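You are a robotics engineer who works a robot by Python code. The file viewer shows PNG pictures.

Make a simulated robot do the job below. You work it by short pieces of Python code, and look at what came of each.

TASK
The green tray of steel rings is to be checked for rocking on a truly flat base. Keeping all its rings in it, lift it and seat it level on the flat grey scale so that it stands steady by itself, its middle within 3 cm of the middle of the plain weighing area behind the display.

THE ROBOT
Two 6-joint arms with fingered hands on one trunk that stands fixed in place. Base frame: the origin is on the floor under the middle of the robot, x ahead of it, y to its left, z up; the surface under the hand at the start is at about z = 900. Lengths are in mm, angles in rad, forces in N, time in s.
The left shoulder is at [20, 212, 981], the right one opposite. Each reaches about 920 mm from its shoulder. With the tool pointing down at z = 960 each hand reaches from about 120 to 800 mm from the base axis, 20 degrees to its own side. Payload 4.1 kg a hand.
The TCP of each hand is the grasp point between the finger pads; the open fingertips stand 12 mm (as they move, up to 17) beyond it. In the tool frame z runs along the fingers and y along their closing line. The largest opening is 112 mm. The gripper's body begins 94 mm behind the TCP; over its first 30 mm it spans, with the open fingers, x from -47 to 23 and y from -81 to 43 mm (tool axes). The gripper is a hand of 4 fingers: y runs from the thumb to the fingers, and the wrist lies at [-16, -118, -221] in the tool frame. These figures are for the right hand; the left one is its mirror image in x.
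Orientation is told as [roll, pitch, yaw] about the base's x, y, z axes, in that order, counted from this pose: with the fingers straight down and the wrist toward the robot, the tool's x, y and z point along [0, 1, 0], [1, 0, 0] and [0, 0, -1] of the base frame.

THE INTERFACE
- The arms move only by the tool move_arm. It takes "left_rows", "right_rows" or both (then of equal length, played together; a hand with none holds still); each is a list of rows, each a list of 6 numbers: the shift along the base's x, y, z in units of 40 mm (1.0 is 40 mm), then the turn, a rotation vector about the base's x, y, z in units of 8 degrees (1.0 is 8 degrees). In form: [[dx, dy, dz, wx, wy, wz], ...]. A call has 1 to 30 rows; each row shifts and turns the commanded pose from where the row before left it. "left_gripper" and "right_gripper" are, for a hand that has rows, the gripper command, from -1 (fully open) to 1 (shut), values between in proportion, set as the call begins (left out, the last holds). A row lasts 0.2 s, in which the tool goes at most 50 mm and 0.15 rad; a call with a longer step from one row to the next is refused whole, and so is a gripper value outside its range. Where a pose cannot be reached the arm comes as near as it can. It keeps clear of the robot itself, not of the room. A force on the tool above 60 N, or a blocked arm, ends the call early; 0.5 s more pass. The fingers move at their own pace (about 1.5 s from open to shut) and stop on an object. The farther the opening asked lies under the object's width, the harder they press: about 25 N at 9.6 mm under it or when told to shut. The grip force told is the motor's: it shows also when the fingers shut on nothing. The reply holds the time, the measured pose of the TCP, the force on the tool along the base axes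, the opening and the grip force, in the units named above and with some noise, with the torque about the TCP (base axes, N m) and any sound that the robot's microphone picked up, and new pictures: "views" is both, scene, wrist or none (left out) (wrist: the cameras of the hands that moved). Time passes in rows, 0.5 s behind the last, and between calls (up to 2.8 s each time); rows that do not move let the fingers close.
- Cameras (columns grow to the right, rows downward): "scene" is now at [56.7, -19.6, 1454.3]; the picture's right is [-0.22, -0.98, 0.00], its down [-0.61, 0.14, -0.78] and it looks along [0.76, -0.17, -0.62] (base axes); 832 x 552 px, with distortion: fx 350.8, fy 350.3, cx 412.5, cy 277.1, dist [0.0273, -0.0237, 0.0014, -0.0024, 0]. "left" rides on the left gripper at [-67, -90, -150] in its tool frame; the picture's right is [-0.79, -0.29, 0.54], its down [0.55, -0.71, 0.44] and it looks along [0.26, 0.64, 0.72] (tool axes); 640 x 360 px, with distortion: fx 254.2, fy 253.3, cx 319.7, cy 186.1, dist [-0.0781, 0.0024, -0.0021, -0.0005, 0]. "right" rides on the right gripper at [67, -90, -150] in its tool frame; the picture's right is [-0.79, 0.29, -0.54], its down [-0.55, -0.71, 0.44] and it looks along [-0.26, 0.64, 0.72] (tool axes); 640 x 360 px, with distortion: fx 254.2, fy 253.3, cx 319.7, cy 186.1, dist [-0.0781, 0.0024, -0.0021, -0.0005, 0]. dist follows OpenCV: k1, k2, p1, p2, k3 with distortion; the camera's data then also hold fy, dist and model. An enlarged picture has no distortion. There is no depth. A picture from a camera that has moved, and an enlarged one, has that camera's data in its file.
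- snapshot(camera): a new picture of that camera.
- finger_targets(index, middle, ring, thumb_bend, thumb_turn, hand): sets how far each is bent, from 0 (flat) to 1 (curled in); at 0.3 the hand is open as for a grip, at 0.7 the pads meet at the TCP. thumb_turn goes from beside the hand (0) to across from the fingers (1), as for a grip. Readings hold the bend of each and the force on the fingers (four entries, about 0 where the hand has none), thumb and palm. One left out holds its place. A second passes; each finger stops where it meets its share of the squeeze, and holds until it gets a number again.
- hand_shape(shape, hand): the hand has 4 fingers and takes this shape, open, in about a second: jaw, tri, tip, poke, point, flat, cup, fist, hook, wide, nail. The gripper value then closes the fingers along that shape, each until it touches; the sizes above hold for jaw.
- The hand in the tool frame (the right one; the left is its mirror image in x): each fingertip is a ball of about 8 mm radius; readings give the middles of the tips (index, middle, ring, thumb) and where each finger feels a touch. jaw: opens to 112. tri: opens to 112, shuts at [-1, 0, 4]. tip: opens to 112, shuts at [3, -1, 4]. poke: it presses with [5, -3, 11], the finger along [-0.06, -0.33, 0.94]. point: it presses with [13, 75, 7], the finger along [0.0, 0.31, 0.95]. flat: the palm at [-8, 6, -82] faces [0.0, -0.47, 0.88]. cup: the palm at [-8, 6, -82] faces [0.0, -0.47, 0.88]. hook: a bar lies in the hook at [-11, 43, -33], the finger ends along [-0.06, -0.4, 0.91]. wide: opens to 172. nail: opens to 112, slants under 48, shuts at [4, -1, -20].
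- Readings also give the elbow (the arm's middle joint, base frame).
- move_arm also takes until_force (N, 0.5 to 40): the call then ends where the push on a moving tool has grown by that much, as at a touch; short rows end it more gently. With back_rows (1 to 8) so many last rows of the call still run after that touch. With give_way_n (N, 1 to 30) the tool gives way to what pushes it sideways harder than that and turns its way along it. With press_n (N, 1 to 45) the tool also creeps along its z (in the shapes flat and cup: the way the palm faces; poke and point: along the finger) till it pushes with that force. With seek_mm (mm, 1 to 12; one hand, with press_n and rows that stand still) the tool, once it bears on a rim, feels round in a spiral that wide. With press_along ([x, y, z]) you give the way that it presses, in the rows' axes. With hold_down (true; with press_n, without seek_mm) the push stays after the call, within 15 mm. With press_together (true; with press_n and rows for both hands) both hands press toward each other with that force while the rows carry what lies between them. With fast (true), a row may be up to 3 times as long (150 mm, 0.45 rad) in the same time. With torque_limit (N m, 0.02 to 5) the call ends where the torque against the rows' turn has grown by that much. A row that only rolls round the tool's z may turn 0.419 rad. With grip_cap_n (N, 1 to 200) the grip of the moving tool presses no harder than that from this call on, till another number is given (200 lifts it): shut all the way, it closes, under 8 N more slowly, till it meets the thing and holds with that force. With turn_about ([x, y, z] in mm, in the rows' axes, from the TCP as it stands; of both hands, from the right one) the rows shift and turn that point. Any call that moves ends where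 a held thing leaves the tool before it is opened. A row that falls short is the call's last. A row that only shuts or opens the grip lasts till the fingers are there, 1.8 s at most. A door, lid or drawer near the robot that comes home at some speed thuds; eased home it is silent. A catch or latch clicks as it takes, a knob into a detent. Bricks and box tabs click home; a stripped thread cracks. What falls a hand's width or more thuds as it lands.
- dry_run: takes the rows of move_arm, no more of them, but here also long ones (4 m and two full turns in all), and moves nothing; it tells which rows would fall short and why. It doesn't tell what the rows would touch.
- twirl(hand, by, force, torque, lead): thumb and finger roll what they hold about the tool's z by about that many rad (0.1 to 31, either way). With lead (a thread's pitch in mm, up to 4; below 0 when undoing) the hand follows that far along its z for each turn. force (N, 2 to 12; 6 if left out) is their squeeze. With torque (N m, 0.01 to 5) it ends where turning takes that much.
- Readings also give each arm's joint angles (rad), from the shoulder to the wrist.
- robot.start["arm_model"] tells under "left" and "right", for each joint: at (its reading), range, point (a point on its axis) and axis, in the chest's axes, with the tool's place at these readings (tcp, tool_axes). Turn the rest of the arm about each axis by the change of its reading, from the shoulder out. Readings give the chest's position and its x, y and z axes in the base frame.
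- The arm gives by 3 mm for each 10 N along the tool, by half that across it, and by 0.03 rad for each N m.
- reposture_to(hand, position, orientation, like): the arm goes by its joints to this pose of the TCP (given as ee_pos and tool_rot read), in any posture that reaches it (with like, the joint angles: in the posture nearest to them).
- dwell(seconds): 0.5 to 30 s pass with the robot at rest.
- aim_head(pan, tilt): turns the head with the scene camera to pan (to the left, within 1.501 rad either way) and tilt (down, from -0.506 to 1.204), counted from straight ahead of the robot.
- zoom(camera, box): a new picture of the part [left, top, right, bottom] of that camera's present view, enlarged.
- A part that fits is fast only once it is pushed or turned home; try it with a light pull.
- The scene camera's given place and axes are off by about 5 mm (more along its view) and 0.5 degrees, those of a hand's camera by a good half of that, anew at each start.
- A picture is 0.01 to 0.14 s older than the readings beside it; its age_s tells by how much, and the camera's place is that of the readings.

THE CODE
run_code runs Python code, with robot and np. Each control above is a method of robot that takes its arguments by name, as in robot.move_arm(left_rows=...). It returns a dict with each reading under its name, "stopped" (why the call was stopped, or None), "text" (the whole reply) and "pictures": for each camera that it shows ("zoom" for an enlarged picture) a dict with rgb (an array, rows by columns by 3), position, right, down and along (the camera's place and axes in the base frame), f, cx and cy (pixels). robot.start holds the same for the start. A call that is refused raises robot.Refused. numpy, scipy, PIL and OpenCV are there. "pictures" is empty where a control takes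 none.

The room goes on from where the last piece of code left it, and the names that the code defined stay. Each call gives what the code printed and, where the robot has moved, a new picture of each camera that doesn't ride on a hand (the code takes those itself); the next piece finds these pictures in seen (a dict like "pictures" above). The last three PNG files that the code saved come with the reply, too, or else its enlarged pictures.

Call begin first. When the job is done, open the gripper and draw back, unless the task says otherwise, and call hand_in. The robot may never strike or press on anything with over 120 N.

Request:
begin()

```text
The code runs in /workdir/runs/start0.
time_s: 0.0
left_ee_pos: [422.3, 190.9, 1221.1]
left_tool_rot: [-0.002, -0.002, -0.001]
left_ft_force: [0.6, 0.2, 0.6]
left_ft_torque: [0.0, 0.01, 0.0]
left_width: 111.4
left_gripper_force: 0.0
left_shape: jaw
left_bend: [0.3, 0.3, 0.3, 0.3, 0.97]
left_finger forces: [0.1, 0.1, 0.1, 0.0, 0.0, 0.0]
left_fingertips: [[-11.8, 63.4, 4.7], [10.9, 64.3, 3.8], [34.0, 64.2, -0.3], [0.1, -63.5, 2.4]]
left_joint angles: [-0.668, 0.009, 0.0, 1.614, -0.675, 1.222, 0.691]
left_elbow: [52.7, 317.6, 1336.5]
right_ee_pos: [416.8, -204.2, 1206.1]
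right_tool_rot: [0.001, -0.001, 0.004]
right_ft_force: [0.2, 0.1, 1.1]
right_ft_torque: [-0.02, -0.01, -0.01]
right_width: 111.5
right_gripper_force: 0.0
right_shape: jaw
right_bend: [0.3, 0.3, 0.3, 0.3, 0.97]
right_finger forces: [0.0, 0.1, 0.0, 0.0, 0.0, 0.0]
right_fingertips: [[11.7, 62.6, 3.8], [-11.3, 64.2, 4.0], [-34.3, 63.8, 0.5], [-0.2, -64.3, 1.9]]
right_joint angles: [-0.635, -0.035, 0.0, 1.7, -0.677, 1.169, 0.691]
right_elbow: [40.4, -327.0, 1336.6]
chest position: [-0.4, 0.3, 979.3]
chest axes: [[1.0, 0.0, 0.0], [0.0, 1.0, 0.0], [0.0, 0.0, 1.0]]
head pan, tilt: [-0.223, 0.668]
at 0 s; pictures: scene
```

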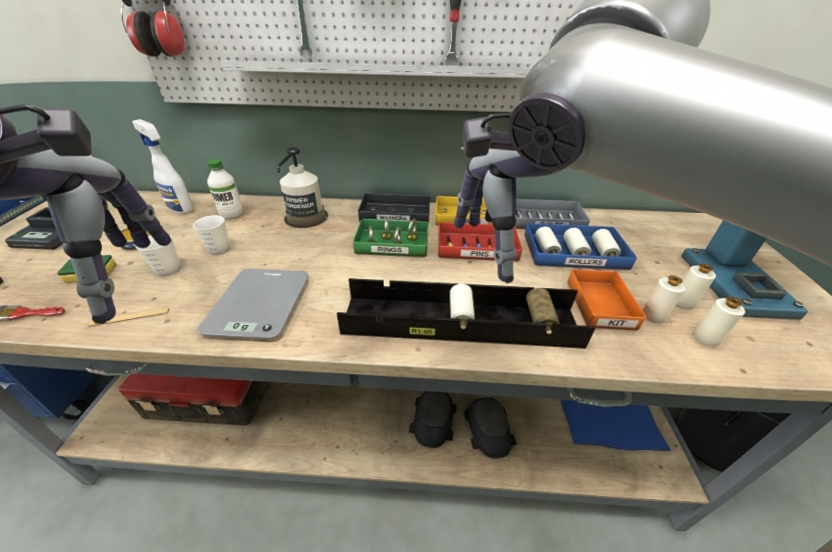

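```python
import numpy as np, cv2
from PIL import Image
def save(p,name): Image.fromarray(p['rgb']).save(name)
print(robot.start.keys())
print({k:v for k,v in robot.start['pictures']['scene'].items() if k!='rgb'})
print(robot.start['arm_model'])
z1=robot.zoom(camera='scene',box=[330,180,470,273])
z2=robot.zoom(camera='scene',box=[175,245,335,351])
save(z1['pictures']['zoom'],'z1.png');save(z2['pictures']['zoom'],'z2.png')
for z in (z1,z2): print({k:v for k,v in z['pictures']['zoom'].items() if k!='rgb'}, z['pictures']['zoom']['rgb'].shape)
```

```text
dict_keys(['stopped', 'text', 'time_s', 'left_ee_pos', 'left_tool_rot', 'left_ft_force', 'left_ft_torque', 'left_width', 'left_gripper_force', 'left_shape', 'left_bend', 'left_finger forces', 'left_fingertips', 'left_joint angles', 'left_elbow', 'right_ee_pos', 'right_tool_rot', 'right_ft_force', 'right_ft_torque', 'right_width', 'right_gripper_force', 'right_shape', 'right_bend', 'right_finger forces', 'right_fingertips', 'right_joint angles', 'right_elbow', 'chest position', 'chest axes', 'head pan, tilt', 'pictures', 'arm_model'])
{'position': array([  56.7,  -19.6, 1454.3]), 'right': array([-0.2209, -0.9753,  0.    ]), 'down': array([-0.6051,  0.1371, -0.7843]), 'along': array([ 0.7649, -0.1733, -0.6204]), 'f': 350.8, 'cx': 412.5, 'cy': 277.1, 'fy': 350.3, 'dist': array([ 0.0273, -0.0237,  0.0014, -0.0024,  0.    ]), 'model': 'radial', 'age_s': 0.039}
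{'left': {'at': [-0.66864, 0.0082, 0.0, 1.6146, -0.67474, 1.22156, 0.69063], 'range': [[-2.25147, 2.25147], [-1.46608, 2.05949], [0.0, 0.0], [0.03491, 2.56563], [-2.86234, 2.86234], [-2.00713, 2.00713], [-3.00197, 3.00197]], 'point': [[20.0, 156.6, -151.4], [20.0, 211.9, 0.0], [20.7, 249.7, 105.1], [50.9, 316.5, 357.7], [122.8, 274.0, 406.9], [304.3, 207.7, 462.1], [346.4, 207.6, 406.2]], 'axis': [[0.0, 0.3429, 0.9394], [0.62, 0.7371, -0.2691], [0.0, 0.0, 0.0], [0.62, 0.7371, -0.2691], [-0.7836, 0.5994, -0.1635], [0.5096, 0.7706, 0.3828], [-0.6021, 0.0015, 0.7985]], 'slides': [False, False, False, False, False, False, False], 'tcp': [422.5, 190.9, 240.8], 'tool_axes': [[0.0013, 1.0, -0.0009], [1.0, -0.0013, 0.0003], [0.0003, -0.0009, -1.0]]}, 'right': {'at': [-0.63582, -0.03543, 0.0, 1.69995, -0.67771, 1.1692, 0.6908], 'range': [[-2.25147, 2.25147], [-1.46608, 2.05949], [0.0, 0.0], [0.03491, 2.56563], [-2.86234, 2.86234], [-2.00713, 2.00713], [-3.00197, 3.00197]], 'point': [[20.0, -156.6, -151.4], [20.0, -211.9, 0.0], [16.8, -252.4, 104.0], [38.6, -327.0, 355.4], [113.3, -284.7, 400.3], [298.2, -220.7, 446.3], [340.3, -220.7, 390.3]], 'axis': [[0.0, 0.3429, -0.9394], [-0.5939, 0.7558, 0.2759], [0.0, 0.0, 0.0], [-0.5939, 0.7558, 0.2759], [0.8011, 0.5875, 0.1148], [-0.5098, 0.7701, -0.3835], [0.6018, 0.0007, -0.7986]], 'slides': [False, False, False, False, False, False, False], 'tcp': [416.3, -204.1, 224.9], 'tool_axes': [[-0.0013, 1.0, -0.0001], [1.0, 0.0013, 0.0], [0.0, -0.0001, -1.0]]}}
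{'position': array([  56.7,  -19.6, 1454.3]), 'right': array([-0.2209, -0.9753,  0.    ]), 'down': array([-0.6051,  0.1371, -0.7843]), 'along': array([ 0.7649, -0.1733, -0.6204]), 'f': 2074.6, 'cx': 488.9, 'cy': 574.6, 'age_s': 0.039} (550, 832, 3)
{'position': array([  56.7,  -19.6, 1454.3]), 'right': array([-0.2209, -0.9753,  0.    ]), 'down': array([-0.6051,  0.1371, -0.7843]), 'along': array([ 0.7649, -0.1733, -0.6204]), 'f': 1825.5, 'cx': 1227.3, 'cy': 166.9, 'age_s': 0.039} (550, 832, 3)
at 0 s; pictures: z1.png, z2.png
```

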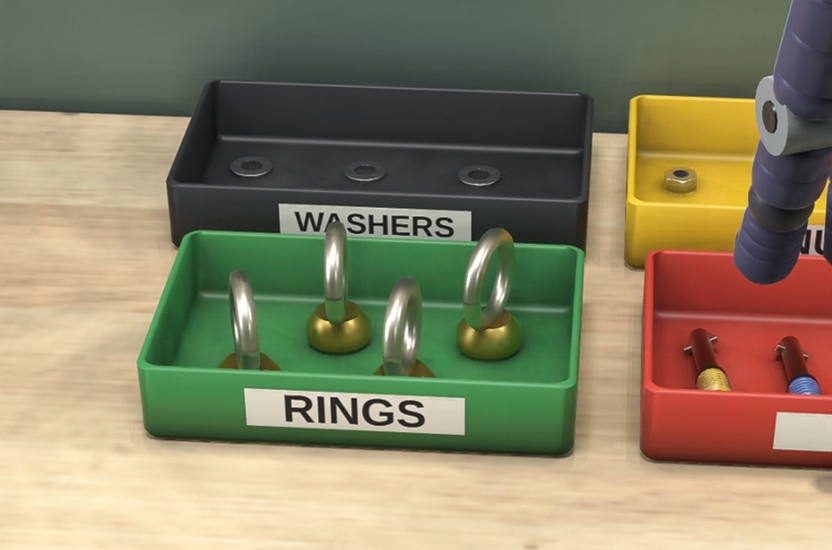

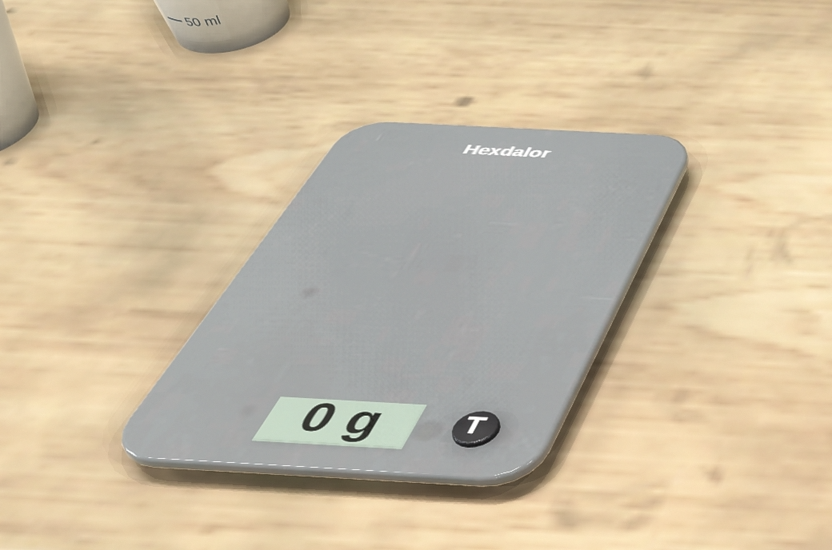

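```python
def ray(p,u,v):
    if 'dist' in p and p.get('dist') is not None:
        K=np.array([[p['f'],0,p['cx']],[0,p.get('fy',p['f']),p['cy']],[0,0,1]])
        x,y=cv2.undistortPoints(np.array([[[u,v]]],float),K,np.array(p['dist'],float))[0,0]
    else:
        x=(u-p['cx'])/p['f'];y=(v-p['cy'])/p['f']
    d=np.array(p['along'])+x*np.array(p['right'])+y*np.array(p['down'])
    return np.array(p['position'],float),d/np.linalg.norm(d)
def onz(p,u,v,z):
    o,d=ray(p,u,v);return o+d*(z-o[2])/d[2]
def proj(p,P):
    q=np.array(P,float)-np.array(p['position'])
    c=np.array([q@p['right'],q@p['down'],q@p['along']])
    K=np.array([[p['f'],0,p['cx']],[0,p.get('fy',p['f']),p['cy']],[0,0,1]])
    dist=np.array(p['dist'],float) if p.get('dist') is not None else np.zeros(5)
    return cv2.projectPoints(c.reshape(1,3),np.zeros(3),np.zeros(3),K,dist)[0].ravel()
def tri(obs):
    A=np.zeros((3,3));b=np.zeros(3);rs=[]
    for p,u,v in obs:
        o,d=ray(p,u,v);M=np.eye(3)-np.outer(d,d);A+=M;b+=M@o;rs.append((o,M))
    P=np.linalg.solve(A,b)
    return P,[float(np.linalg.norm(M@(P-o))) for o,M in rs]
np.set_printoptions(precision=1,suppress=True)
Z1=z1['pictures']['zoom'];Z2=z2['pictures']['zoom']
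print('green bottom',onz(Z1,146,437,900),onz(Z1,574,455,900))
for z in (930,935,940):
    print(z,[onz(Z1,u,v,z) for u,v in [(135,367),(579,388),(586,246),(187,230)]])
print('wash',onz(Z1,172,246,900),[onz(Z1,u,v,935) for u,v in [(165,185),(594,92),(207,79)]])
print('red',onz(Z1,641,460,900),[onz(Z1,u,v,935) for u,v in [(640,391),(646,250)]])
for z in (910,915):
    print(z,[onz(Z2,u,v,z) for u,v in [(108,457),(531,480),(697,137),(362,120),(253,441),(425,405),(476,427)]])
l=robot.snapshot(camera='left');r=robot.snapshot(camera='right')
save(l['pictures']['left'],'l.png');save(r['pictures']['right'],'r.png')
```

```text
green bottom [877.4 -40.3 900. ] [ 818.7 -232.8  900. ]
930 [array([891.8, -39.6, 930. ]), array([ 828.8, -237. ,  930. ]), array([ 955.3, -273.9,  930. ]), array([1016.8,  -77.5,  930. ])]
935 [array([883.8, -39.4, 935. ]), array([ 821.4, -234.9,  935. ]), array([ 946.7, -271.5,  935. ]), array([1007.7,  -77. ,  935. ])]
940 [array([875.8, -39.2, 940. ]), array([ 814.1, -232.8,  940. ]), array([ 938.2, -269.1,  940. ]), array([998.5, -76.4, 940. ])]
wash [1056.  -71.  900.] [array([1058.9,  -70.9,  935. ]), array([1117.3, -321.5,  935. ]), array([1183.3, -107.8,  935. ])]
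red [ 808. -262.  900.] [array([ 812.9, -261.3,  935. ]), array([ 936.2, -299.9,  935. ])]
910 [array([644.2, 306.6, 910. ]), array([594.1, 140.6, 910. ]), array([808.3,  77. , 910. ]), array([859.3, 239.3, 910. ]), array([640.7, 251.6, 910. ]), array([646.5, 186.2, 910. ]), array([628.8, 164.5, 910. ])]
915 [array([638.8, 303.6, 915. ]), array([589.2, 139.2, 915. ]), array([801.4,  76.1, 915. ]), array([852. , 236.9, 915. ]), array([635.3, 249.1, 915. ]), array([641. , 184.3, 915. ]), array([623.6, 162.8, 915. ])]
at 0 s; pictures: l.png, r.png
```

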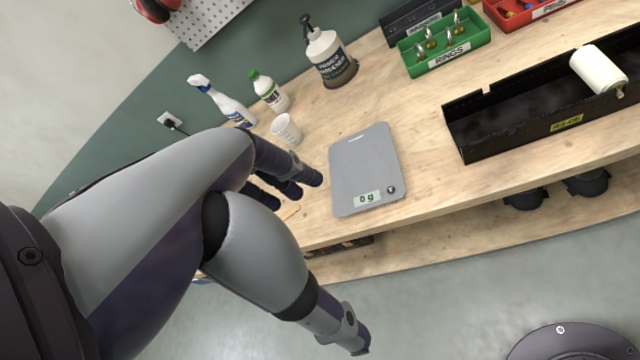

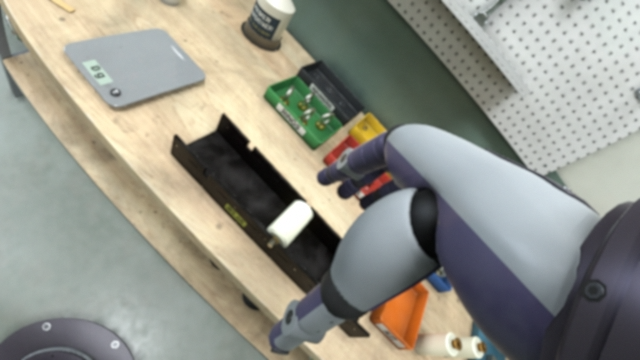

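```python
a=robot.zoom(camera='left',box=[375,0,515,90])['pictures']['zoom'];save(a,'a.png')
b=robot.zoom(camera='right',box=[230,50,400,160])['pictures']['zoom'];save(b,'b.png')
c=robot.zoom(camera='left',box=[285,115,465,225])['pictures']['zoom'];save(c,'c.png')
for p in (a,b,c):print(p['rgb'].shape,p['position'])
```

```text
(358, 640, 3) [ 332.6  124.2 1371.8]
(358, 640, 3) [ 325.9 -137.6 1355.8]
(358, 640, 3) [ 332.6  124.2 1371.8]
at 0 s; pictures: a.png, b.png, c.png
```

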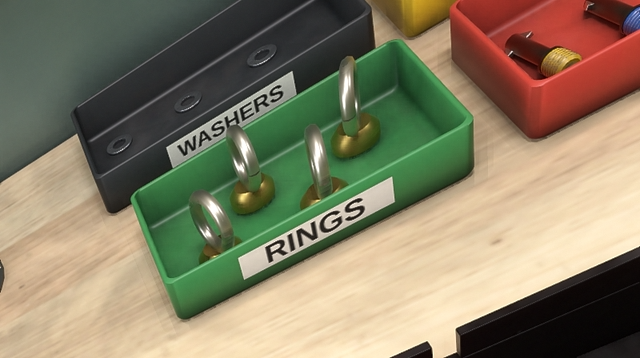

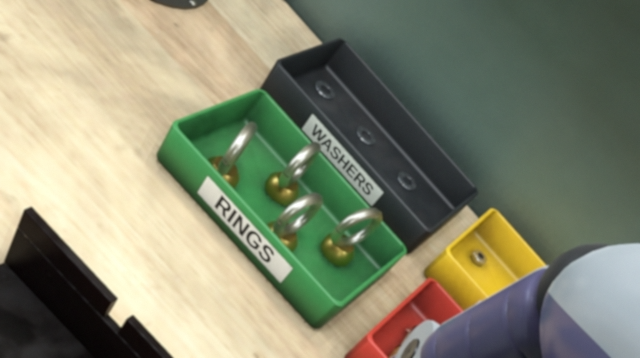

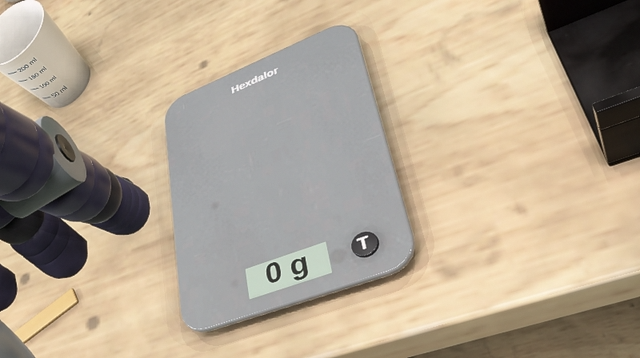

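```python
pts={
'FL top':[(Z1,137,367),(a,170,287),(b,175,122)],
'FR top':[(Z1,577,387),(a,473,120),(b,337,309)],
'BR top':[(Z1,584,247),(a,399,39),(b,407,250)],
'BL top':[(Z1,189,231),(a,131,195),(b,262,90)],
'FL bot':[(Z1,147,436),(a,181,319),(b,158,158)],
'FR bot':[(Z1,572,454),(a,473,174),(b,316,327)],
'label TL':[(Z1,245,388),(a,238,258),(b,208,177)],
'label BR':[(Z1,465,434),(a,395,203),(b,280,282)],
'label BL':[(Z1,247,425),(a,244,280),(b,197,192)],
'label TR':[(Z1,465,398),(a,393,177),(b,292,268)],
'ring1 top':[(Z1,239,271),(a,201,190),(b,251,122)],
'ring2 top':[(Z1,335,221),(a,234,124),(b,316,144)],
'ring3 top':[(Z1,406,277),(a,313,124),(b,318,196)],
'ring4 top':[(Z1,497,228),(a,347,56),(b,379,212)],
'wash FL top':[(Z1,167,184),(a,98,178),(b,276,64)],
'wash BL top':[(Z1,208,80),(a,72,111),(b,340,39)],
'wash lab TL':[(Z1,279,204),(a,166,148),(b,313,113)],
'wash lab TR':[(Z1,472,211),(a,294,71),(b,383,191)],
'red FL top':[(Z1,641,390),(a,528,91)],
'red BL top':[(Z1,647,251),(a,451,6),(b,431,279)],
'disp BL':[(Z2,253,441),(c,249,298)],
'disp TL':[(Z2,280,397),(c,245,267)],
'disp TR':[(Z2,426,405),(c,326,241)],
'disp BR':[(Z2,403,449),(c,332,272)],
'T':[(Z2,476,425),(c,364,242)],
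'H':[(Z2,468,150),(c,235,89)],
}
for k,v in pts.items():
    P,e=tri(v);print(k,P,np.array(e))
```

```text
FL top [878.1 -50.9 936.1] [10.9  5.9  8.4]
FR top [ 818.3 -240.1  937.2] [6.8 1.1 5.8]
BR top [ 933.2 -273.7  941.9] [6.8 3.  6.6]
BL top [999.5 -87.4 936.3] [10.2  3.8  7.2]
FL bot [883.6 -52.3 895.1] [11.4  4.1  7.7]
FR bot [ 820.1 -239.   900.6] [6.8 3.5 6.8]
label TL [861.3 -96.7 929.2] [9.6 3.3 7. ]
label BR [ 828.9 -191.6  911.9] [8.2 2.8 6.8]
label BL [859.8 -95.9 910.3] [9.5 3.4 6.9]
label TR [ 828.2 -191.6  932.3] [8.2 2.6 6.8]
ring1 top [ 898.4 -100.7  969.4] [8.6 3.4 6.3]
ring2 top [ 938.9 -152.6  967.1] [8.9 2.5 6.8]
ring3 top [ 881.5 -176.2  966.3] [8.8 2.4 7. ]
ring4 top [ 920.  -228.1  965.3] [8.7 2.  7.3]
wash FL top [1047.3  -82.2  938.5] [11.   3.8  7.7]
wash BL top [1160.9 -116.3  941.7] [10.1  3.7  7.1]
wash lab TL [1029.8 -136.5  931.2] [9.1 3.8 7.1]
wash lab TR [ 993.2 -230.7  935.7] [7.7 3.1 6.9]
red FL top [ 792.  -255.3  951.2] [1.2 1.2]
red BL top [ 922.5 -304.6  942.3] [8.2 1.5 7.5]
disp BL [607.8 228.9 945.1] [6.9 6.9]
disp TL [626.6 221.3 948.9] [7.1 7.1]
disp TR [610.6 167.4 947.7] [6. 6.]
disp BR [592.1 174.5 944. ] [6. 6.]
T [596.  148.2 946.9] [5.7 5.7]
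H [751.3 163.  964.2] [4.3 4.3]
at 0 s; pictures: none, as the robot has not moved
```

```python
from scipy.spatial.transform import Rotation as Rot
from scipy.optimize import least_squares
R0=np.array([[0,1,0],[1,0,0],[0,0,-1]],float).T
def Rm(rpy): return Rot.from_euler('xyz',rpy).as_matrix()@R0
def rpy(R): return Rot.from_matrix(R@R0.T).as_euler('xyz')
AM=robot.start['arm_model'];CH=np.array([0,0,980.5])
def fk(h,q,pts=False):
    m=AM[h];R=np.eye(3);t=np.zeros(3);P=[]
    for i in range(7):
        p=np.array(m['point'][i]);ax=np.array(m['axis'][i])
        P.append(R@p+t+CH)
        if i==2: continue
        Ri=Rot.from_rotvec(ax/np.linalg.norm(ax)*(q[i]-m['at'][i])).as_matrix()
        t=t+R@(p-Ri@p);R=R@Ri
    out=(R@np.array(m['tcp'])+t+CH,R@np.array(m['tool_axes']).T)
    return out+(np.array(P),) if pts else out
def ik(h,pos,R,q0=None):
    m=AM[h];idx=[0,1,3,4,5,6]
    q0=np.array(m['at'] if q0 is None else q0,float)
    lo=np.array([m['range'][i][0] for i in idx]);hi=np.array([m['range'][i][1] for i in idx])
    def f(x):
        q=q0.copy();q[idx]=x;p,Rr=fk(h,q)
        return np.r_[p-pos,200*Rot.from_matrix(Rr@R.T).as_rotvec()]
    s=least_squares(f,np.clip(q0[idx],lo+1e-3,hi-1e-3),bounds=(lo,hi))
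    q=q0.copy();q[idx]=s.x
    return q,np.linalg.norm(s.fun)
np.set_printoptions(precision=2,suppress=True)
D=np.radians
for pit in (0,-15,-20,-25,-30,-40,-50,-60):
    for yaw in (-17,):
        q,e=ik('right',np.array([848,-145,925.]),Rm([0,D(pit),D(yaw)]))
        print(pit,yaw,q,round(e,1),fk('right',q,True)[2][[3,5]].round(0).tolist())
S=robot.start['pictures']['scene']
z3=robot.zoom(camera='scene',box=[320,200,620,399])['pictures']['zoom'];save(z3,'z3.png')
```

```text
0 -17 [-0.25  1.31  0.    0.4  -0.82  0.85  0.78] 42.9 [[378.0, -147.0, 1069.0], [669.0, -133.0, 1119.0]]
-15 -17 [-0.25  1.34  0.    0.43 -1.04  0.76  0.94] 6.4 [[379.0, -142.0, 1059.0], [671.0, -112.0, 1104.0]]
-20 -17 [-0.23  1.23  0.    0.76 -1.37  0.64  1.31] 0.0 [[373.0, -166.0, 1095.0], [665.0, -106.0, 1093.0]]
-25 -17 [-0.2   1.16  0.    0.97 -1.74  0.6   1.68] 0.0 [[369.0, -187.0, 1114.0], [651.0, -102.0, 1076.0]]
-30 -17 [-0.17  1.13  0.    1.08 -2.02  0.63  1.94] 0.0 [[367.0, -200.0, 1119.0], [639.0, -98.0, 1058.0]]
-40 -17 [-0.13  1.13  0.    1.19 -2.41  0.76  2.28] 0.0 [[369.0, -213.0, 1115.0], [621.0, -93.0, 1019.0]]
-50 -17 [-0.1   1.16  0.    1.22 -2.64  0.94  2.47] 0.0 [[375.0, -217.0, 1099.0], [608.0, -89.0, 977.0]]
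-60 -17 [-0.07  1.23  0.    1.2  -2.8   1.11  2.58] 0.0 [[382.0, -218.0, 1073.0], [603.0, -87.0, 933.0]]
at 0 s; pictures: z3.png
```

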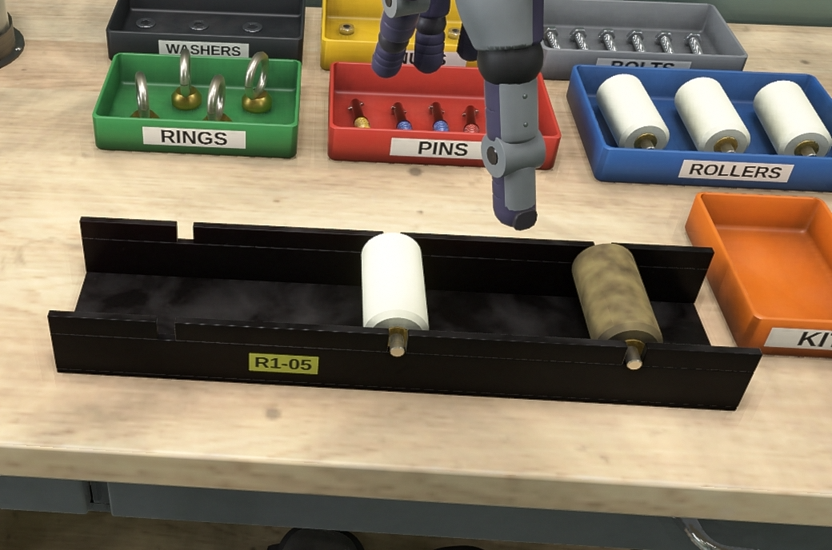

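```python
print('front bot',onz(z3,57,372,900),onz(z3,736,409,900),'back inner',onz(z3,87,272,903),onz(z3,695,303,903))
for z in (950,955,960): print(z,[onz(z3,u,v,z).round() for u,v in [(49,312),(761,349),(81,217),(713,248)]])
print('edge',onz(z3,0,447,900),onz(z3,830,498,900))
print('bottle',onz(S,305,226,900),onz(S,326,218,900),'cup',onz(S,217,253,900))
last=robot.start
def pose(h): 
    return np.array(last[h+'_ee_pos'],float),Rm(last[h+'_tool_rot'])
def rows_to(h,pos,R,step=30,astep=0.1,n=None,frm=None):
    p0,Ra=frm if frm is not None else pose(h)
    d=np.array(pos,float)-p0;w=Rot.from_matrix(R@Ra.T).as_rotvec()
    if n is None: n=int(max(1,np.ceil(np.linalg.norm(d)/step),np.ceil(np.linalg.norm(w)/astep)))
    return [list(map(float,np.r_[d/n/40,w/n/D(8)]))]*n
def show(r,hs=('right',)):
    print('t',r['time_s'],'stopped',r['stopped'])
    for h in hs:
        print(h,*[f"{k}={r.get(h+'_'+k)}" for k in ('ee_pos','tool_rot','ft_force','ft_torque','width','gripper_force','bend','finger forces','fingertips','joint angles')],sep='\n  ')
def go(h,pos,R,step=30,astep=0.1,n=None,**kw):
    global last
    rows=rows_to(h,pos,R,step,astep,n)
    while rows:
        last=robot.move_arm(**{h+'_rows':rows[:30]},**kw);rows=rows[30:]
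        if last['stopped']: break
    return last
tp=np.array([680,20,1110.]);tR=Rm([0,D(-5),D(-50)])
print(ik('left',tp,tR))
print(robot.dry_run(left_rows=rows_to('left',tp,tR))['text'])
```

```text
front bot [583.94  17.32 900.  ] [ 437.23 -466.19  900.  ] back inner [690.37 -14.99 903.  ] [ 541.97 -497.82  903.  ]
950 [array([598.,  16., 950.]), array([ 448., -476.,  950.]), array([707., -16., 950.]), array([ 555., -507.,  950.])]
955 [array([592.,  16., 955.]), array([ 444., -472.,  955.]), array([700., -17., 955.]), array([ 550., -502.,  955.])]
960 [array([587.,  15., 960.]), array([ 440., -467.,  960.]), array([694., -17., 960.]), array([ 545., -497.,  960.])]
edge [521.31  61.05 900.  ] [ 354.94 -481.8   900.  ]
bottle [1064.24   94.49  900.  ] [1102.06   29.43  900.  ] cup [964.93 328.16 900.  ]
(array([-0.42,  1.02,  0.  ,  0.22,  0.03,  1.34, -0.54]), np.float64(12.789160401832076))
left hand would fall short: row 11 (row 11: the arm is stretched; short by 28.0 mm and 0.07 rad; no clear posture reaches the last pose from here; it does with the tool turned by [-0.017, -0.262, 0.017] rad about the base axes)
left fingertips at the last pose, as now bent (base frame): [[711.0, -36.0, 1112.0], [730.0, -22.0, 1112.0], [747.0, -7.0, 1116.0], [639.0, 69.0, 1103.0]]
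at 0 s; pictures: scene
```

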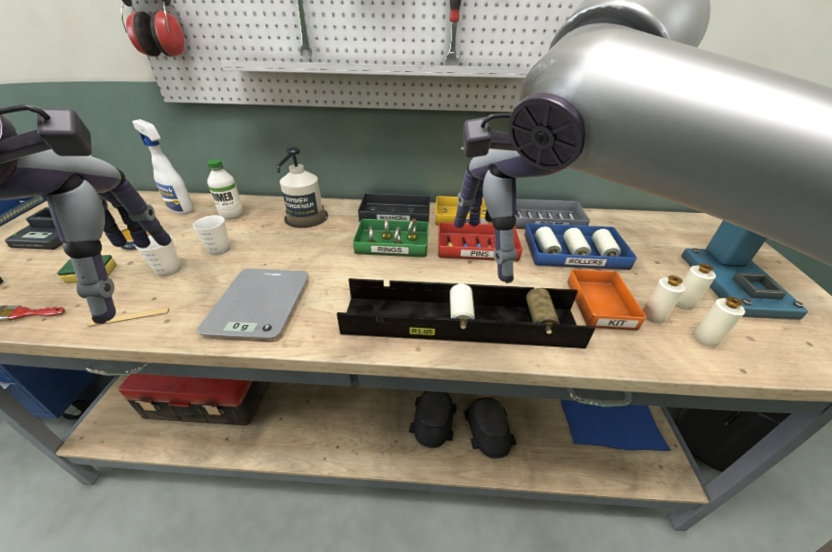

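```python
def cam_at(h,pos,R):
    s=-1 if h=='left' else 1
    if h=='left': c=[-67,-90,-150];r=[-0.79,-0.29,0.54];d=[0.55,-0.71,0.44];a=[0.26,0.64,0.72]
    else: c=[67,-90,-150];r=[-0.79,0.29,-0.54];d=[-0.55,-0.71,0.44];a=[-0.26,0.64,0.72]
    return dict(position=pos+R@np.array(c,float),right=R@np.array(r),down=R@np.array(d),along=R@np.array(a),f=254.2,fy=253.3,cx=319.7,cy=186.1,dist=np.array([-0.0781,0.0024,-0.0021,-0.0005,0]))
for tp,tR in [(np.array([720,90,1060.]),Rm([0,D(-12),D(-30)])),(np.array([740,70,1060.]),Rm([0,D(-18),D(-25)]))]:
    q,e=ik('left',tp,tR);cm=cam_at('left',tp,tR)
    print(q,e,cm['position'],[proj(cm,P).round() for P in [(878,-51,938),(818,-240,938),(933,-274,938),(999,-87,938)]])
    print(robot.dry_run(left_rows=rows_to('left',tp,tR))['text'])
go('left',tp,tR,views='wrist');show(last,('left',))
L1=last['pictures']['left'];save(L1,'l.png')
```

```text
[-0.31  0.8   0.    0.87 -0.12  0.74 -0.29] 1.897225415759211e-11 [ 583.25   91.59 1188.01] [array([365., 161.]), array([458.,  77.]), array([410.,  70.]), array([334., 137.])]
every row is in reach
left fingertips at the last pose, as now bent (base frame): [[768.0, 48.0, 1070.0], [781.0, 68.0, 1070.0], [791.0, 88.0, 1074.0], [666.0, 121.0, 1045.0]]
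[-0.34  0.79  0.    1.02 -0.26  0.5  -0.08] 3.365286592553307e-13 [ 592.1    65.04 1174.85] [array([385., 182.]), array([494.,  96.]), array([442.,  86.]), array([356., 153.])]
every row is in reach
left fingertips at the last pose, as now bent (base frame): [[790.0, 33.0, 1076.0], [801.0, 54.0, 1076.0], [809.0, 75.0, 1080.0], [685.0, 95.0, 1039.0]]
t 3.1 stopped None
left
  ee_pos=[739.1, 68.1, 1060.6]
  tool_rot=[0.001, -0.313, -0.436]
  ft_force=[-0.6, -0.2, -0.1]
  ft_torque=[0.03, 0.01, -0.02]
  width=111.5
  gripper_force=0.0
  bend=[0.3, 0.3, 0.3, 0.3, 0.97]
  finger forces=[0.0, 0.0, 0.0, 0.0, 0.0, 0.1]
  fingertips=[[-11.8, 63.4, 4.7], [10.9, 64.3, 3.8], [34.0, 64.2, -0.3], [0.1, -63.5, 2.4]]
  joint angles=[-0.342, 0.794, 0.0, 1.014, -0.271, 0.504, -0.075]
at 3 s; pictures: scene, l.png
```

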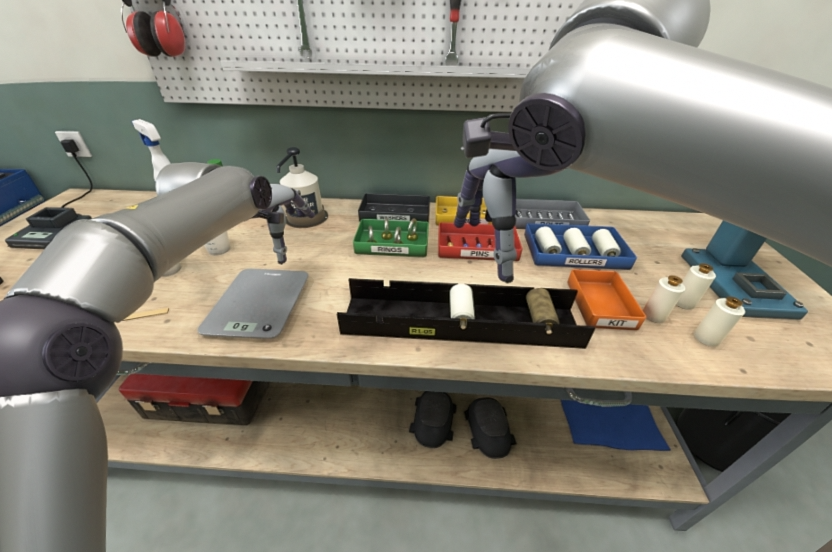

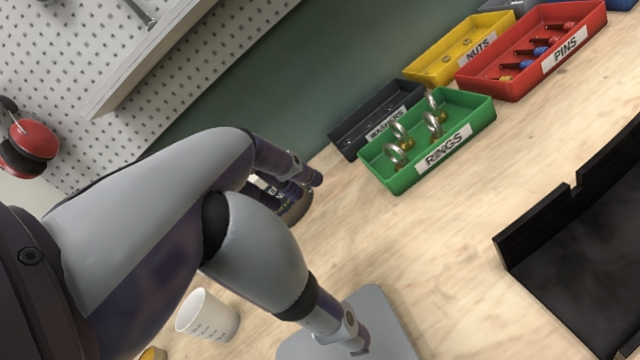

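```python
a2=robot.zoom(camera='left',box=[320,75,540,199])['pictures']['zoom']
def big(p,name,s=2): Image.fromarray(p['rgb']).resize((p['rgb'].shape[1]*s,p['rgb'].shape[0]*s),Image.BICUBIC).save(name)
big(a2,'a.png')
```

```text
at 3 s; pictures: a.png
```

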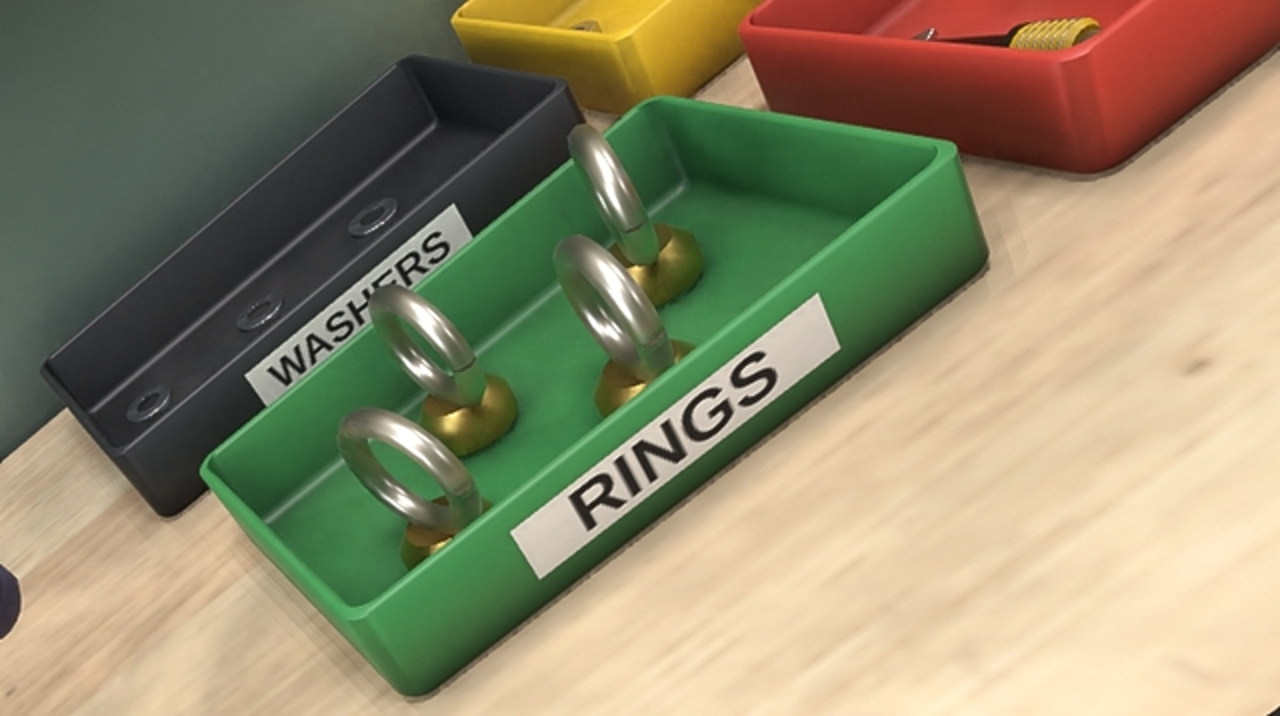

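```python
H=lambda p,u,v:(p,(u-0.5)/2,(v-0.5)/2)
pts2={
'FL top':[H(a2,353,617),(a,170,287),(b,175,122)],
'FR top':[H(a2,955,145),(a,473,120),(b,337,309)],
'BR top':[H(a2,654,96),(a,399,39),(b,407,250)],
'BL top':[H(a2,200,470),(a,131,195),(b,262,90)],
'FL bot':[H(a2,410,695),(a,181,319),(b,158,158)],
'FR bot':[H(a2,989,262),(a,473,174),(b,316,327)],
'label TL':[H(a2,511,532),(a,238,258),(b,208,177)],
'label BR':[H(a2,840,348),(a,395,203),(b,280,282)],
'label BL':[H(a2,539,578),(a,244,280),(b,197,192)],
'label TR':[H(a2,819,294),(a,393,177),(b,292,268)],
'ring1 top':[H(a2,360,412),(a,201,190),(b,251,122)],
'ring2 top':[H(a2,385,287),(a,234,124),(b,316,144)],
'ring3 top':[H(a2,570,238),(a,313,124),(b,318,196)],
'ring4 top':[H(a2,580,126),(a,347,56),(b,379,212)],
'base2':[H(a2,470,412),(a,253,193),(b,282,187)],
'base4':[H(a2,660,262),(a,356,135),(b,337,249)],
'wash lab TL':[H(a2,246,376),(a,166,148),(b,313,113)],
'wash lab TR':[H(a2,455,205),(a,294,71),(b,383,191)],
'red FL top':[H(a2,1078,56),(a,528,91)],
'red BL top':[H(a2,742,25),(a,451,6),(b,431,279)],
}
th=D(-17.2);U=np.array([np.cos(th),np.sin(th),0]);V=np.array([-np.sin(th),np.cos(th),0]);Zv=np.array([0,0,1.])
uv=lambda P:np.array([P@U,P@V,P[2]])
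W=lambda u,v,z:u*U+v*V+z*Zv
for k,v in pts2.items():
    P,e=tri(v);print(k,P.round(1),'uv',uv(P).round(1),np.array(e))
```

```text
FL top [887.9 -57.  927.1] uv [865.  208.1 927.1] [0.88 4.22 4.45]
FR top [ 827.4 -248.1  929. ] uv [863.7   7.7 929. ] [0.26 0.3  0.07]
BR top [ 948.2 -283.8  930.4] uv [989.8   9.3 930.4] [1.08 2.61 3.33]
BL top [1013.6  -93.8  925.3] uv [996.  210.1 925.3] [1.64 1.69 2.2 ]
FL bot [892.6 -58.6 886.3] uv [870.  208.  886.3] [1.09 1.08 1.44]
FR bot [ 827.5 -246.   892.5] uv [863.3   9.7 892.5] [2.18 2.67 4.74]
label TL [ 870.3 -103.   920. ] uv [861.8 158.9 920. ] [1.28 1.01 1.92]
label BR [ 838.1 -199.3  902.4] uv [859.6  57.5 902.4] [1.22 1.64 2.74]
label BL [ 868.5 -102.   901.5] uv [859.9 159.4 901.5] [1.14 1.45 2.13]
label TR [ 838.1 -199.5  922.6] uv [859.6  57.2 922.6] [1.52 1.44 2.71]
ring1 top [ 910.2 -106.5  959.6] uv [901.  167.4 959.6] [1.98 2.15 2.62]
ring2 top [ 952.4 -160.2  956.6] uv [957.2 128.6 956.6] [1.31 1.08 1.47]
ring3 top [ 894.9 -184.6  955.4] uv [909.4  88.3 955.4] [1.15 1.36 1.73]
ring4 top [ 933.8 -237.9  954.7] uv [962.4  48.8 954.7] [1.32 0.68 1.88]
base2 [ 944.5 -158.1  902.4] uv [949.  128.3 902.4] [1.62 1.71 2.97]
base4 [ 918.9 -229.   905.1] uv [945.5  52.9 905.1] [1.87 0.89 2.53]
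wash lab TL [1043.2 -143.5  921.5] uv [1039.   171.4  921.5] [1.37 2.14 3.25]
wash lab TR [1010.7 -240.2  923.4] uv [1036.5   69.5  923.4] [1.88 2.63 3.75]
red FL top [ 806.3 -267.2  939.3] uv [849.2 -16.8 939.3] [0.28 0.28]
red BL top [ 937.  -316.5  931.2] uv [988.7 -25.3 931.2] [1.2  0.86 2.03]
at 3 s; pictures: none, as the robot has not moved
```

```python
tpL=np.array([740,150,1060.]);tRL=Rm([0,D(-15),D(-45)])
print(ik('left',tpL,tRL,last['left_joint angles']))
cm=cam_at('left',tpL,tRL);print(cm['position'],[proj(cm,P).round() for P in [(878,-51,938),(818,-240,938),(933,-274,938),(760,-120,1000),(760,-120,900)]])
print(robot.dry_run(left_rows=rows_to('left',tpL,tRL))['text'])
go('left',tpL,tRL)
tp=W(770,115,1020);tR=Rm([0,D(-22),th])
print(tp,ik('right',tp,tR))
print(robot.dry_run(right_rows=rows_to('right',tp,tR))['text'])
go('right',tp,tR)
last=robot.hand_shape(shape='tri',hand='right');show(last)
last=robot.move_arm(right_rows=[[0]*6]*6,right_gripper=0.4);show(last)
L2=robot.snapshot(camera='left')['pictures']['left'];big(L2,'l.png')
R2=robot.snapshot(camera='right')['pictures']['right'];big(R2,'r.png')
```

```text
(array([-0.14,  1.06,  0.  ,  0.17,  0.24,  1.24, -0.76]), np.float64(6.200544691456179))
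[ 603.7   191.55 1181.6 ] [array([365., 158.]), array([429.,  79.]), array([384.,  85.]), array([430.,  83.]), array([453., 136.])]
left hand would fall short: row 4 (row 4: the arm is stretched; short by 12.0 mm and 0.052 rad; no clear posture reaches the last pose from here; it does with the tool turned by [0.0, -0.262, 0.052] rad about the base axes)
left fingertips at the last pose, as now bent (base frame): [[776.0, 100.0, 1072.0], [793.0, 115.0, 1073.0], [808.0, 132.0, 1076.0], [697.0, 195.0, 1041.0]]
[ 769.57 -117.84 1020.  ] (array([-0.33,  0.86,  0.  ,  1.3 , -1.61,  0.72,  1.64]), np.float64(3.095002620280391e-13))
every row is in reach
right fingertips at the last pose, as now bent (base frame): [[830.0, -124.0, 1039.0], [824.0, -146.0, 1040.0], [816.0, -167.0, 1043.0], [713.0, -100.0, 993.0]]
t 8.6 stopped None
right
  ee_pos=[767.5, -117.1, 1019.9]
  tool_rot=[-0.005, -0.385, -0.301]
  ft_force=[0.7, 0.4, -0.5]
  ft_torque=[0.01, -0.03, 0.0]
  width=111.9
  gripper_force=0.2
  bend=[0.3, 0.3, 0.91, 0.3, 0.97]
  finger forces=[0.1, 0.1, 0.0, 0.0, 0.0, 0.1]
  fingertips=[[11.7, 62.6, 3.8], [-11.3, 64.2, 4.0], [-26.8, -18.7, -38.3], [-0.2, -64.3, 1.9]]
  joint angles=[-0.335, 0.857, 0.0, 1.306, -1.609, 0.726, 1.646]
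t 11.3 stopped None
right
  ee_pos=[767.5, -117.1, 1019.9]
  tool_rot=[-0.007, -0.382, -0.301]
  ft_force=[-0.5, -0.3, -0.3]
  ft_torque=[-0.04, 0.01, 0.04]
  width=33.3
  gripper_force=0.1
  bend=[0.58, 0.58, 0.94, 0.58, 1.0]
  finger forces=[0.0, 0.0, 0.0, 0.0, 0.1, 0.0]
  fingertips=[[7.7, 25.0, 3.6], [-11.8, 23.6, 4.6], [-26.7, -21.3, -45.5], [-0.4, -25.7, 2.8]]
  joint angles=[-0.335, 0.857, 0.0, 1.306, -1.609, 0.726, 1.644]
at 11 s; pictures: scene, l.png, r.png
```

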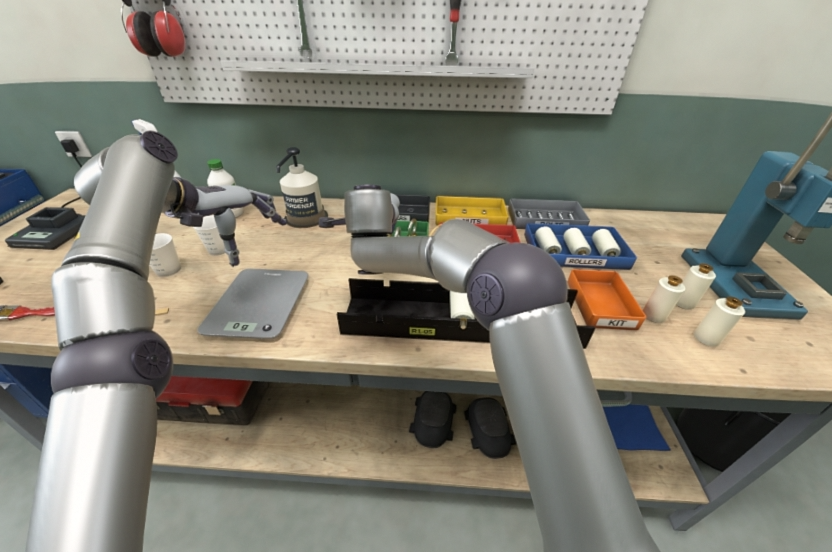

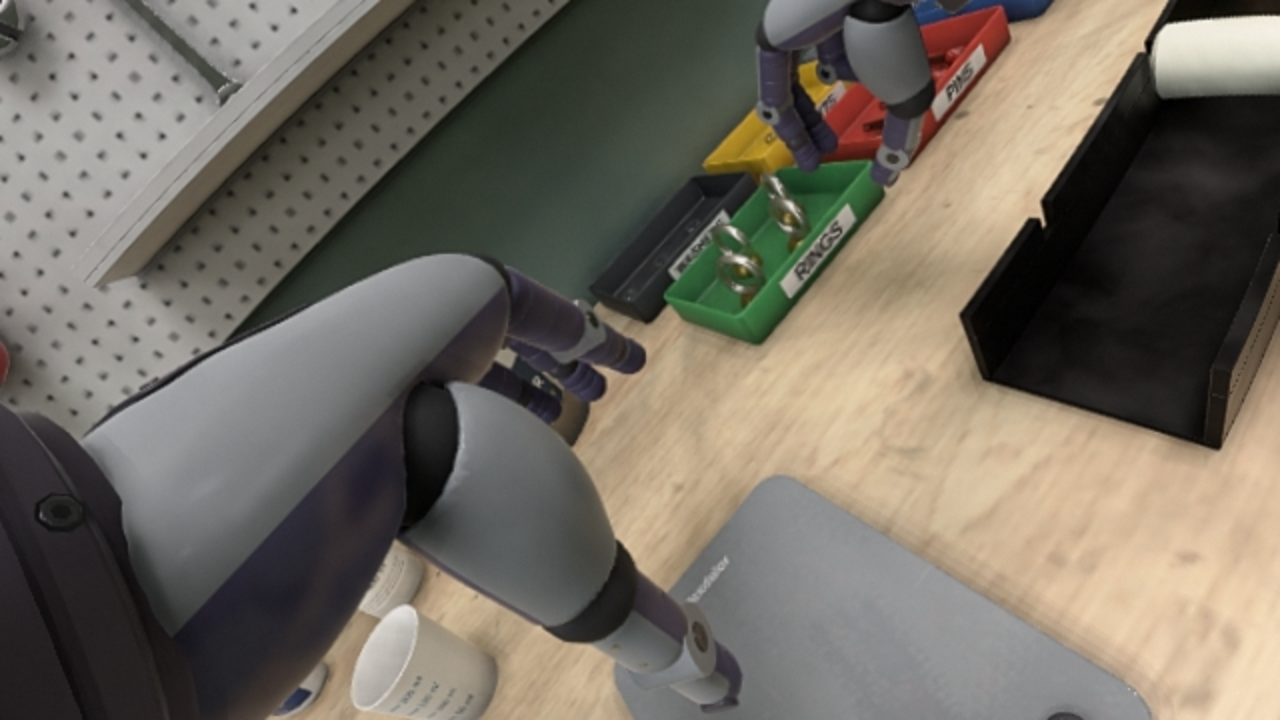

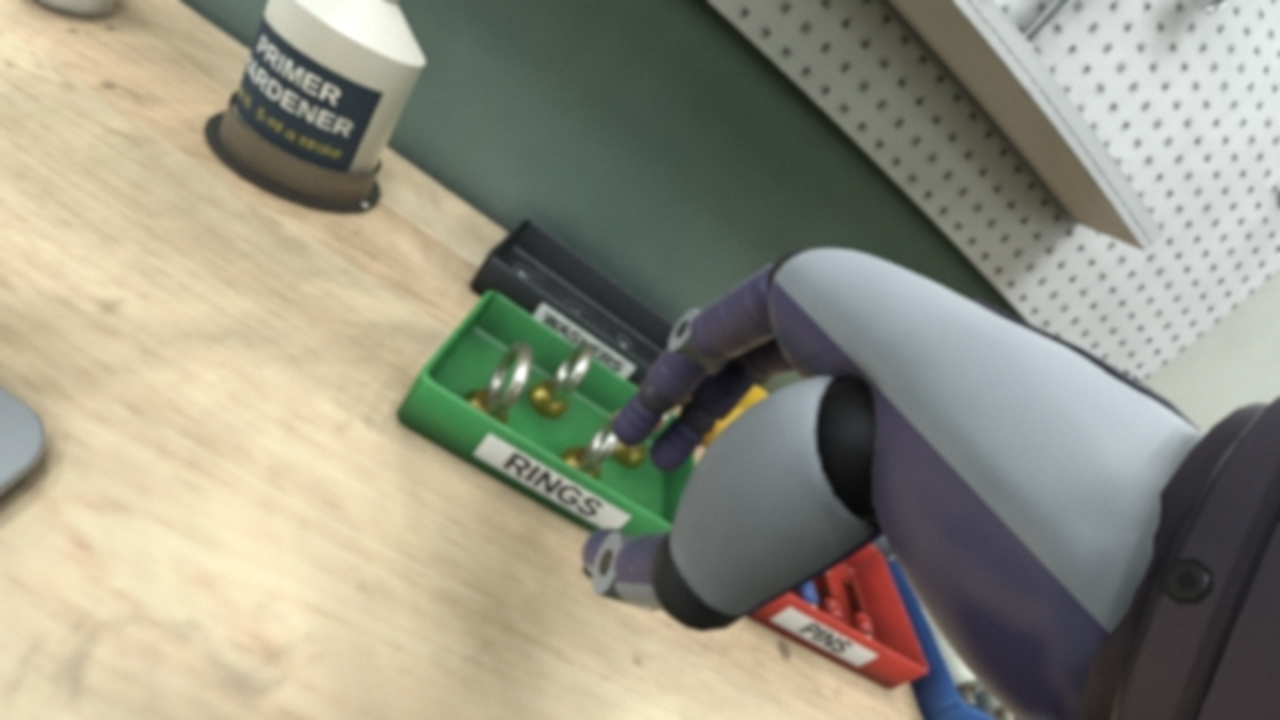

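```python
show(last,('left',))
f1=robot.zoom(camera='left',box=[330,0,510,101])['pictures']['zoom'];big(f1,'f.png')
def tips(r=None,h='right'):
    r=r or last
    p=np.array(r[h+'_ee_pos']);R=Rm(r[h+'_tool_rot'])
    return np.array([p+R@np.array(t) for t in r[h+'_fingertips']])
print(tips(),[proj(f1,t)*2 for t in tips()])
tp=W(790,115,940)
q,e=ik('right',W(790,115,915),tR,last['right_joint angles']);print(q,e,fk('right',q,True)[2].round())
go('right',tp,tR);show(last);print(tips())
```

```text
t 11.3 stopped None
left
  ee_pos=[740.1, 141.2, 1058.4]
  tool_rot=[0.003, -0.271, -0.741]
  ft_force=[0.6, 0.0, -0.3]
  ft_torque=[0.03, -0.03, -0.01]
  width=111.5
  gripper_force=0.0
  bend=[0.3, 0.3, 0.3, 0.3, 0.97]
  finger forces=[0.0, 0.1, 0.0, 0.1, 0.1, 0.0]
  fingertips=[[-11.8, 63.4, 4.7], [10.9, 64.3, 3.8], [34.0, 64.2, -0.3], [0.1, -63.5, 2.4]]
  joint angles=[-0.161, 1.049, 0.0, 0.204, 0.211, 1.206, -0.709]
[[ 793.23 -117.05 1025.83]
 [ 786.51 -135.39 1024.51]
 [ 724.54 -131.39 1054.35]
 [ 745.6  -110.74 1007.72]] [array([494.54, 557.82]), array([554.72, 501.5 ]), array([800.19, 260.5 ]), array([731.94, 583.02])]
[-0.23  0.99  0.    1.35 -1.91  0.67  1.95] 2.595470020006136e-13 [[  20. -157.  829.]
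 [  20. -212.  981.]
 [ 111. -213. 1045.]
 [ 343. -201. 1168.]
 [ 431. -170. 1141.]
 [ 600.  -83. 1076.]
 [ 657. -100. 1040.]]
t 12.4 stopped None
right
  ee_pos=[790.1, -123.8, 939.2]
  tool_rot=[0.006, -0.385, -0.305]
  ft_force=[0.0, 0.3, 0.6]
  ft_torque=[0.02, -0.01, 0.01]
  width=33.3
  gripper_force=0.2
  bend=[0.58, 0.58, 0.94, 0.58, 1.0]
  finger forces=[0.0, 0.1, 0.0, 0.1, 0.0, 0.0]
  fingertips=[[7.7, 25.0, 3.6], [-11.8, 23.6, 4.6], [-26.7, -21.3, -45.5], [-0.4, -25.7, 2.8]]
  joint angles=[-0.246, 0.969, 0.0, 1.319, -1.827, 0.67, 1.866]
[[ 815.79 -123.79  945.3 ]
 [ 809.1  -142.12  943.73]
 [ 746.93 -138.49  973.22]
 [ 768.27 -117.33  926.95]]
at 12 s; pictures: scene, f.png
```

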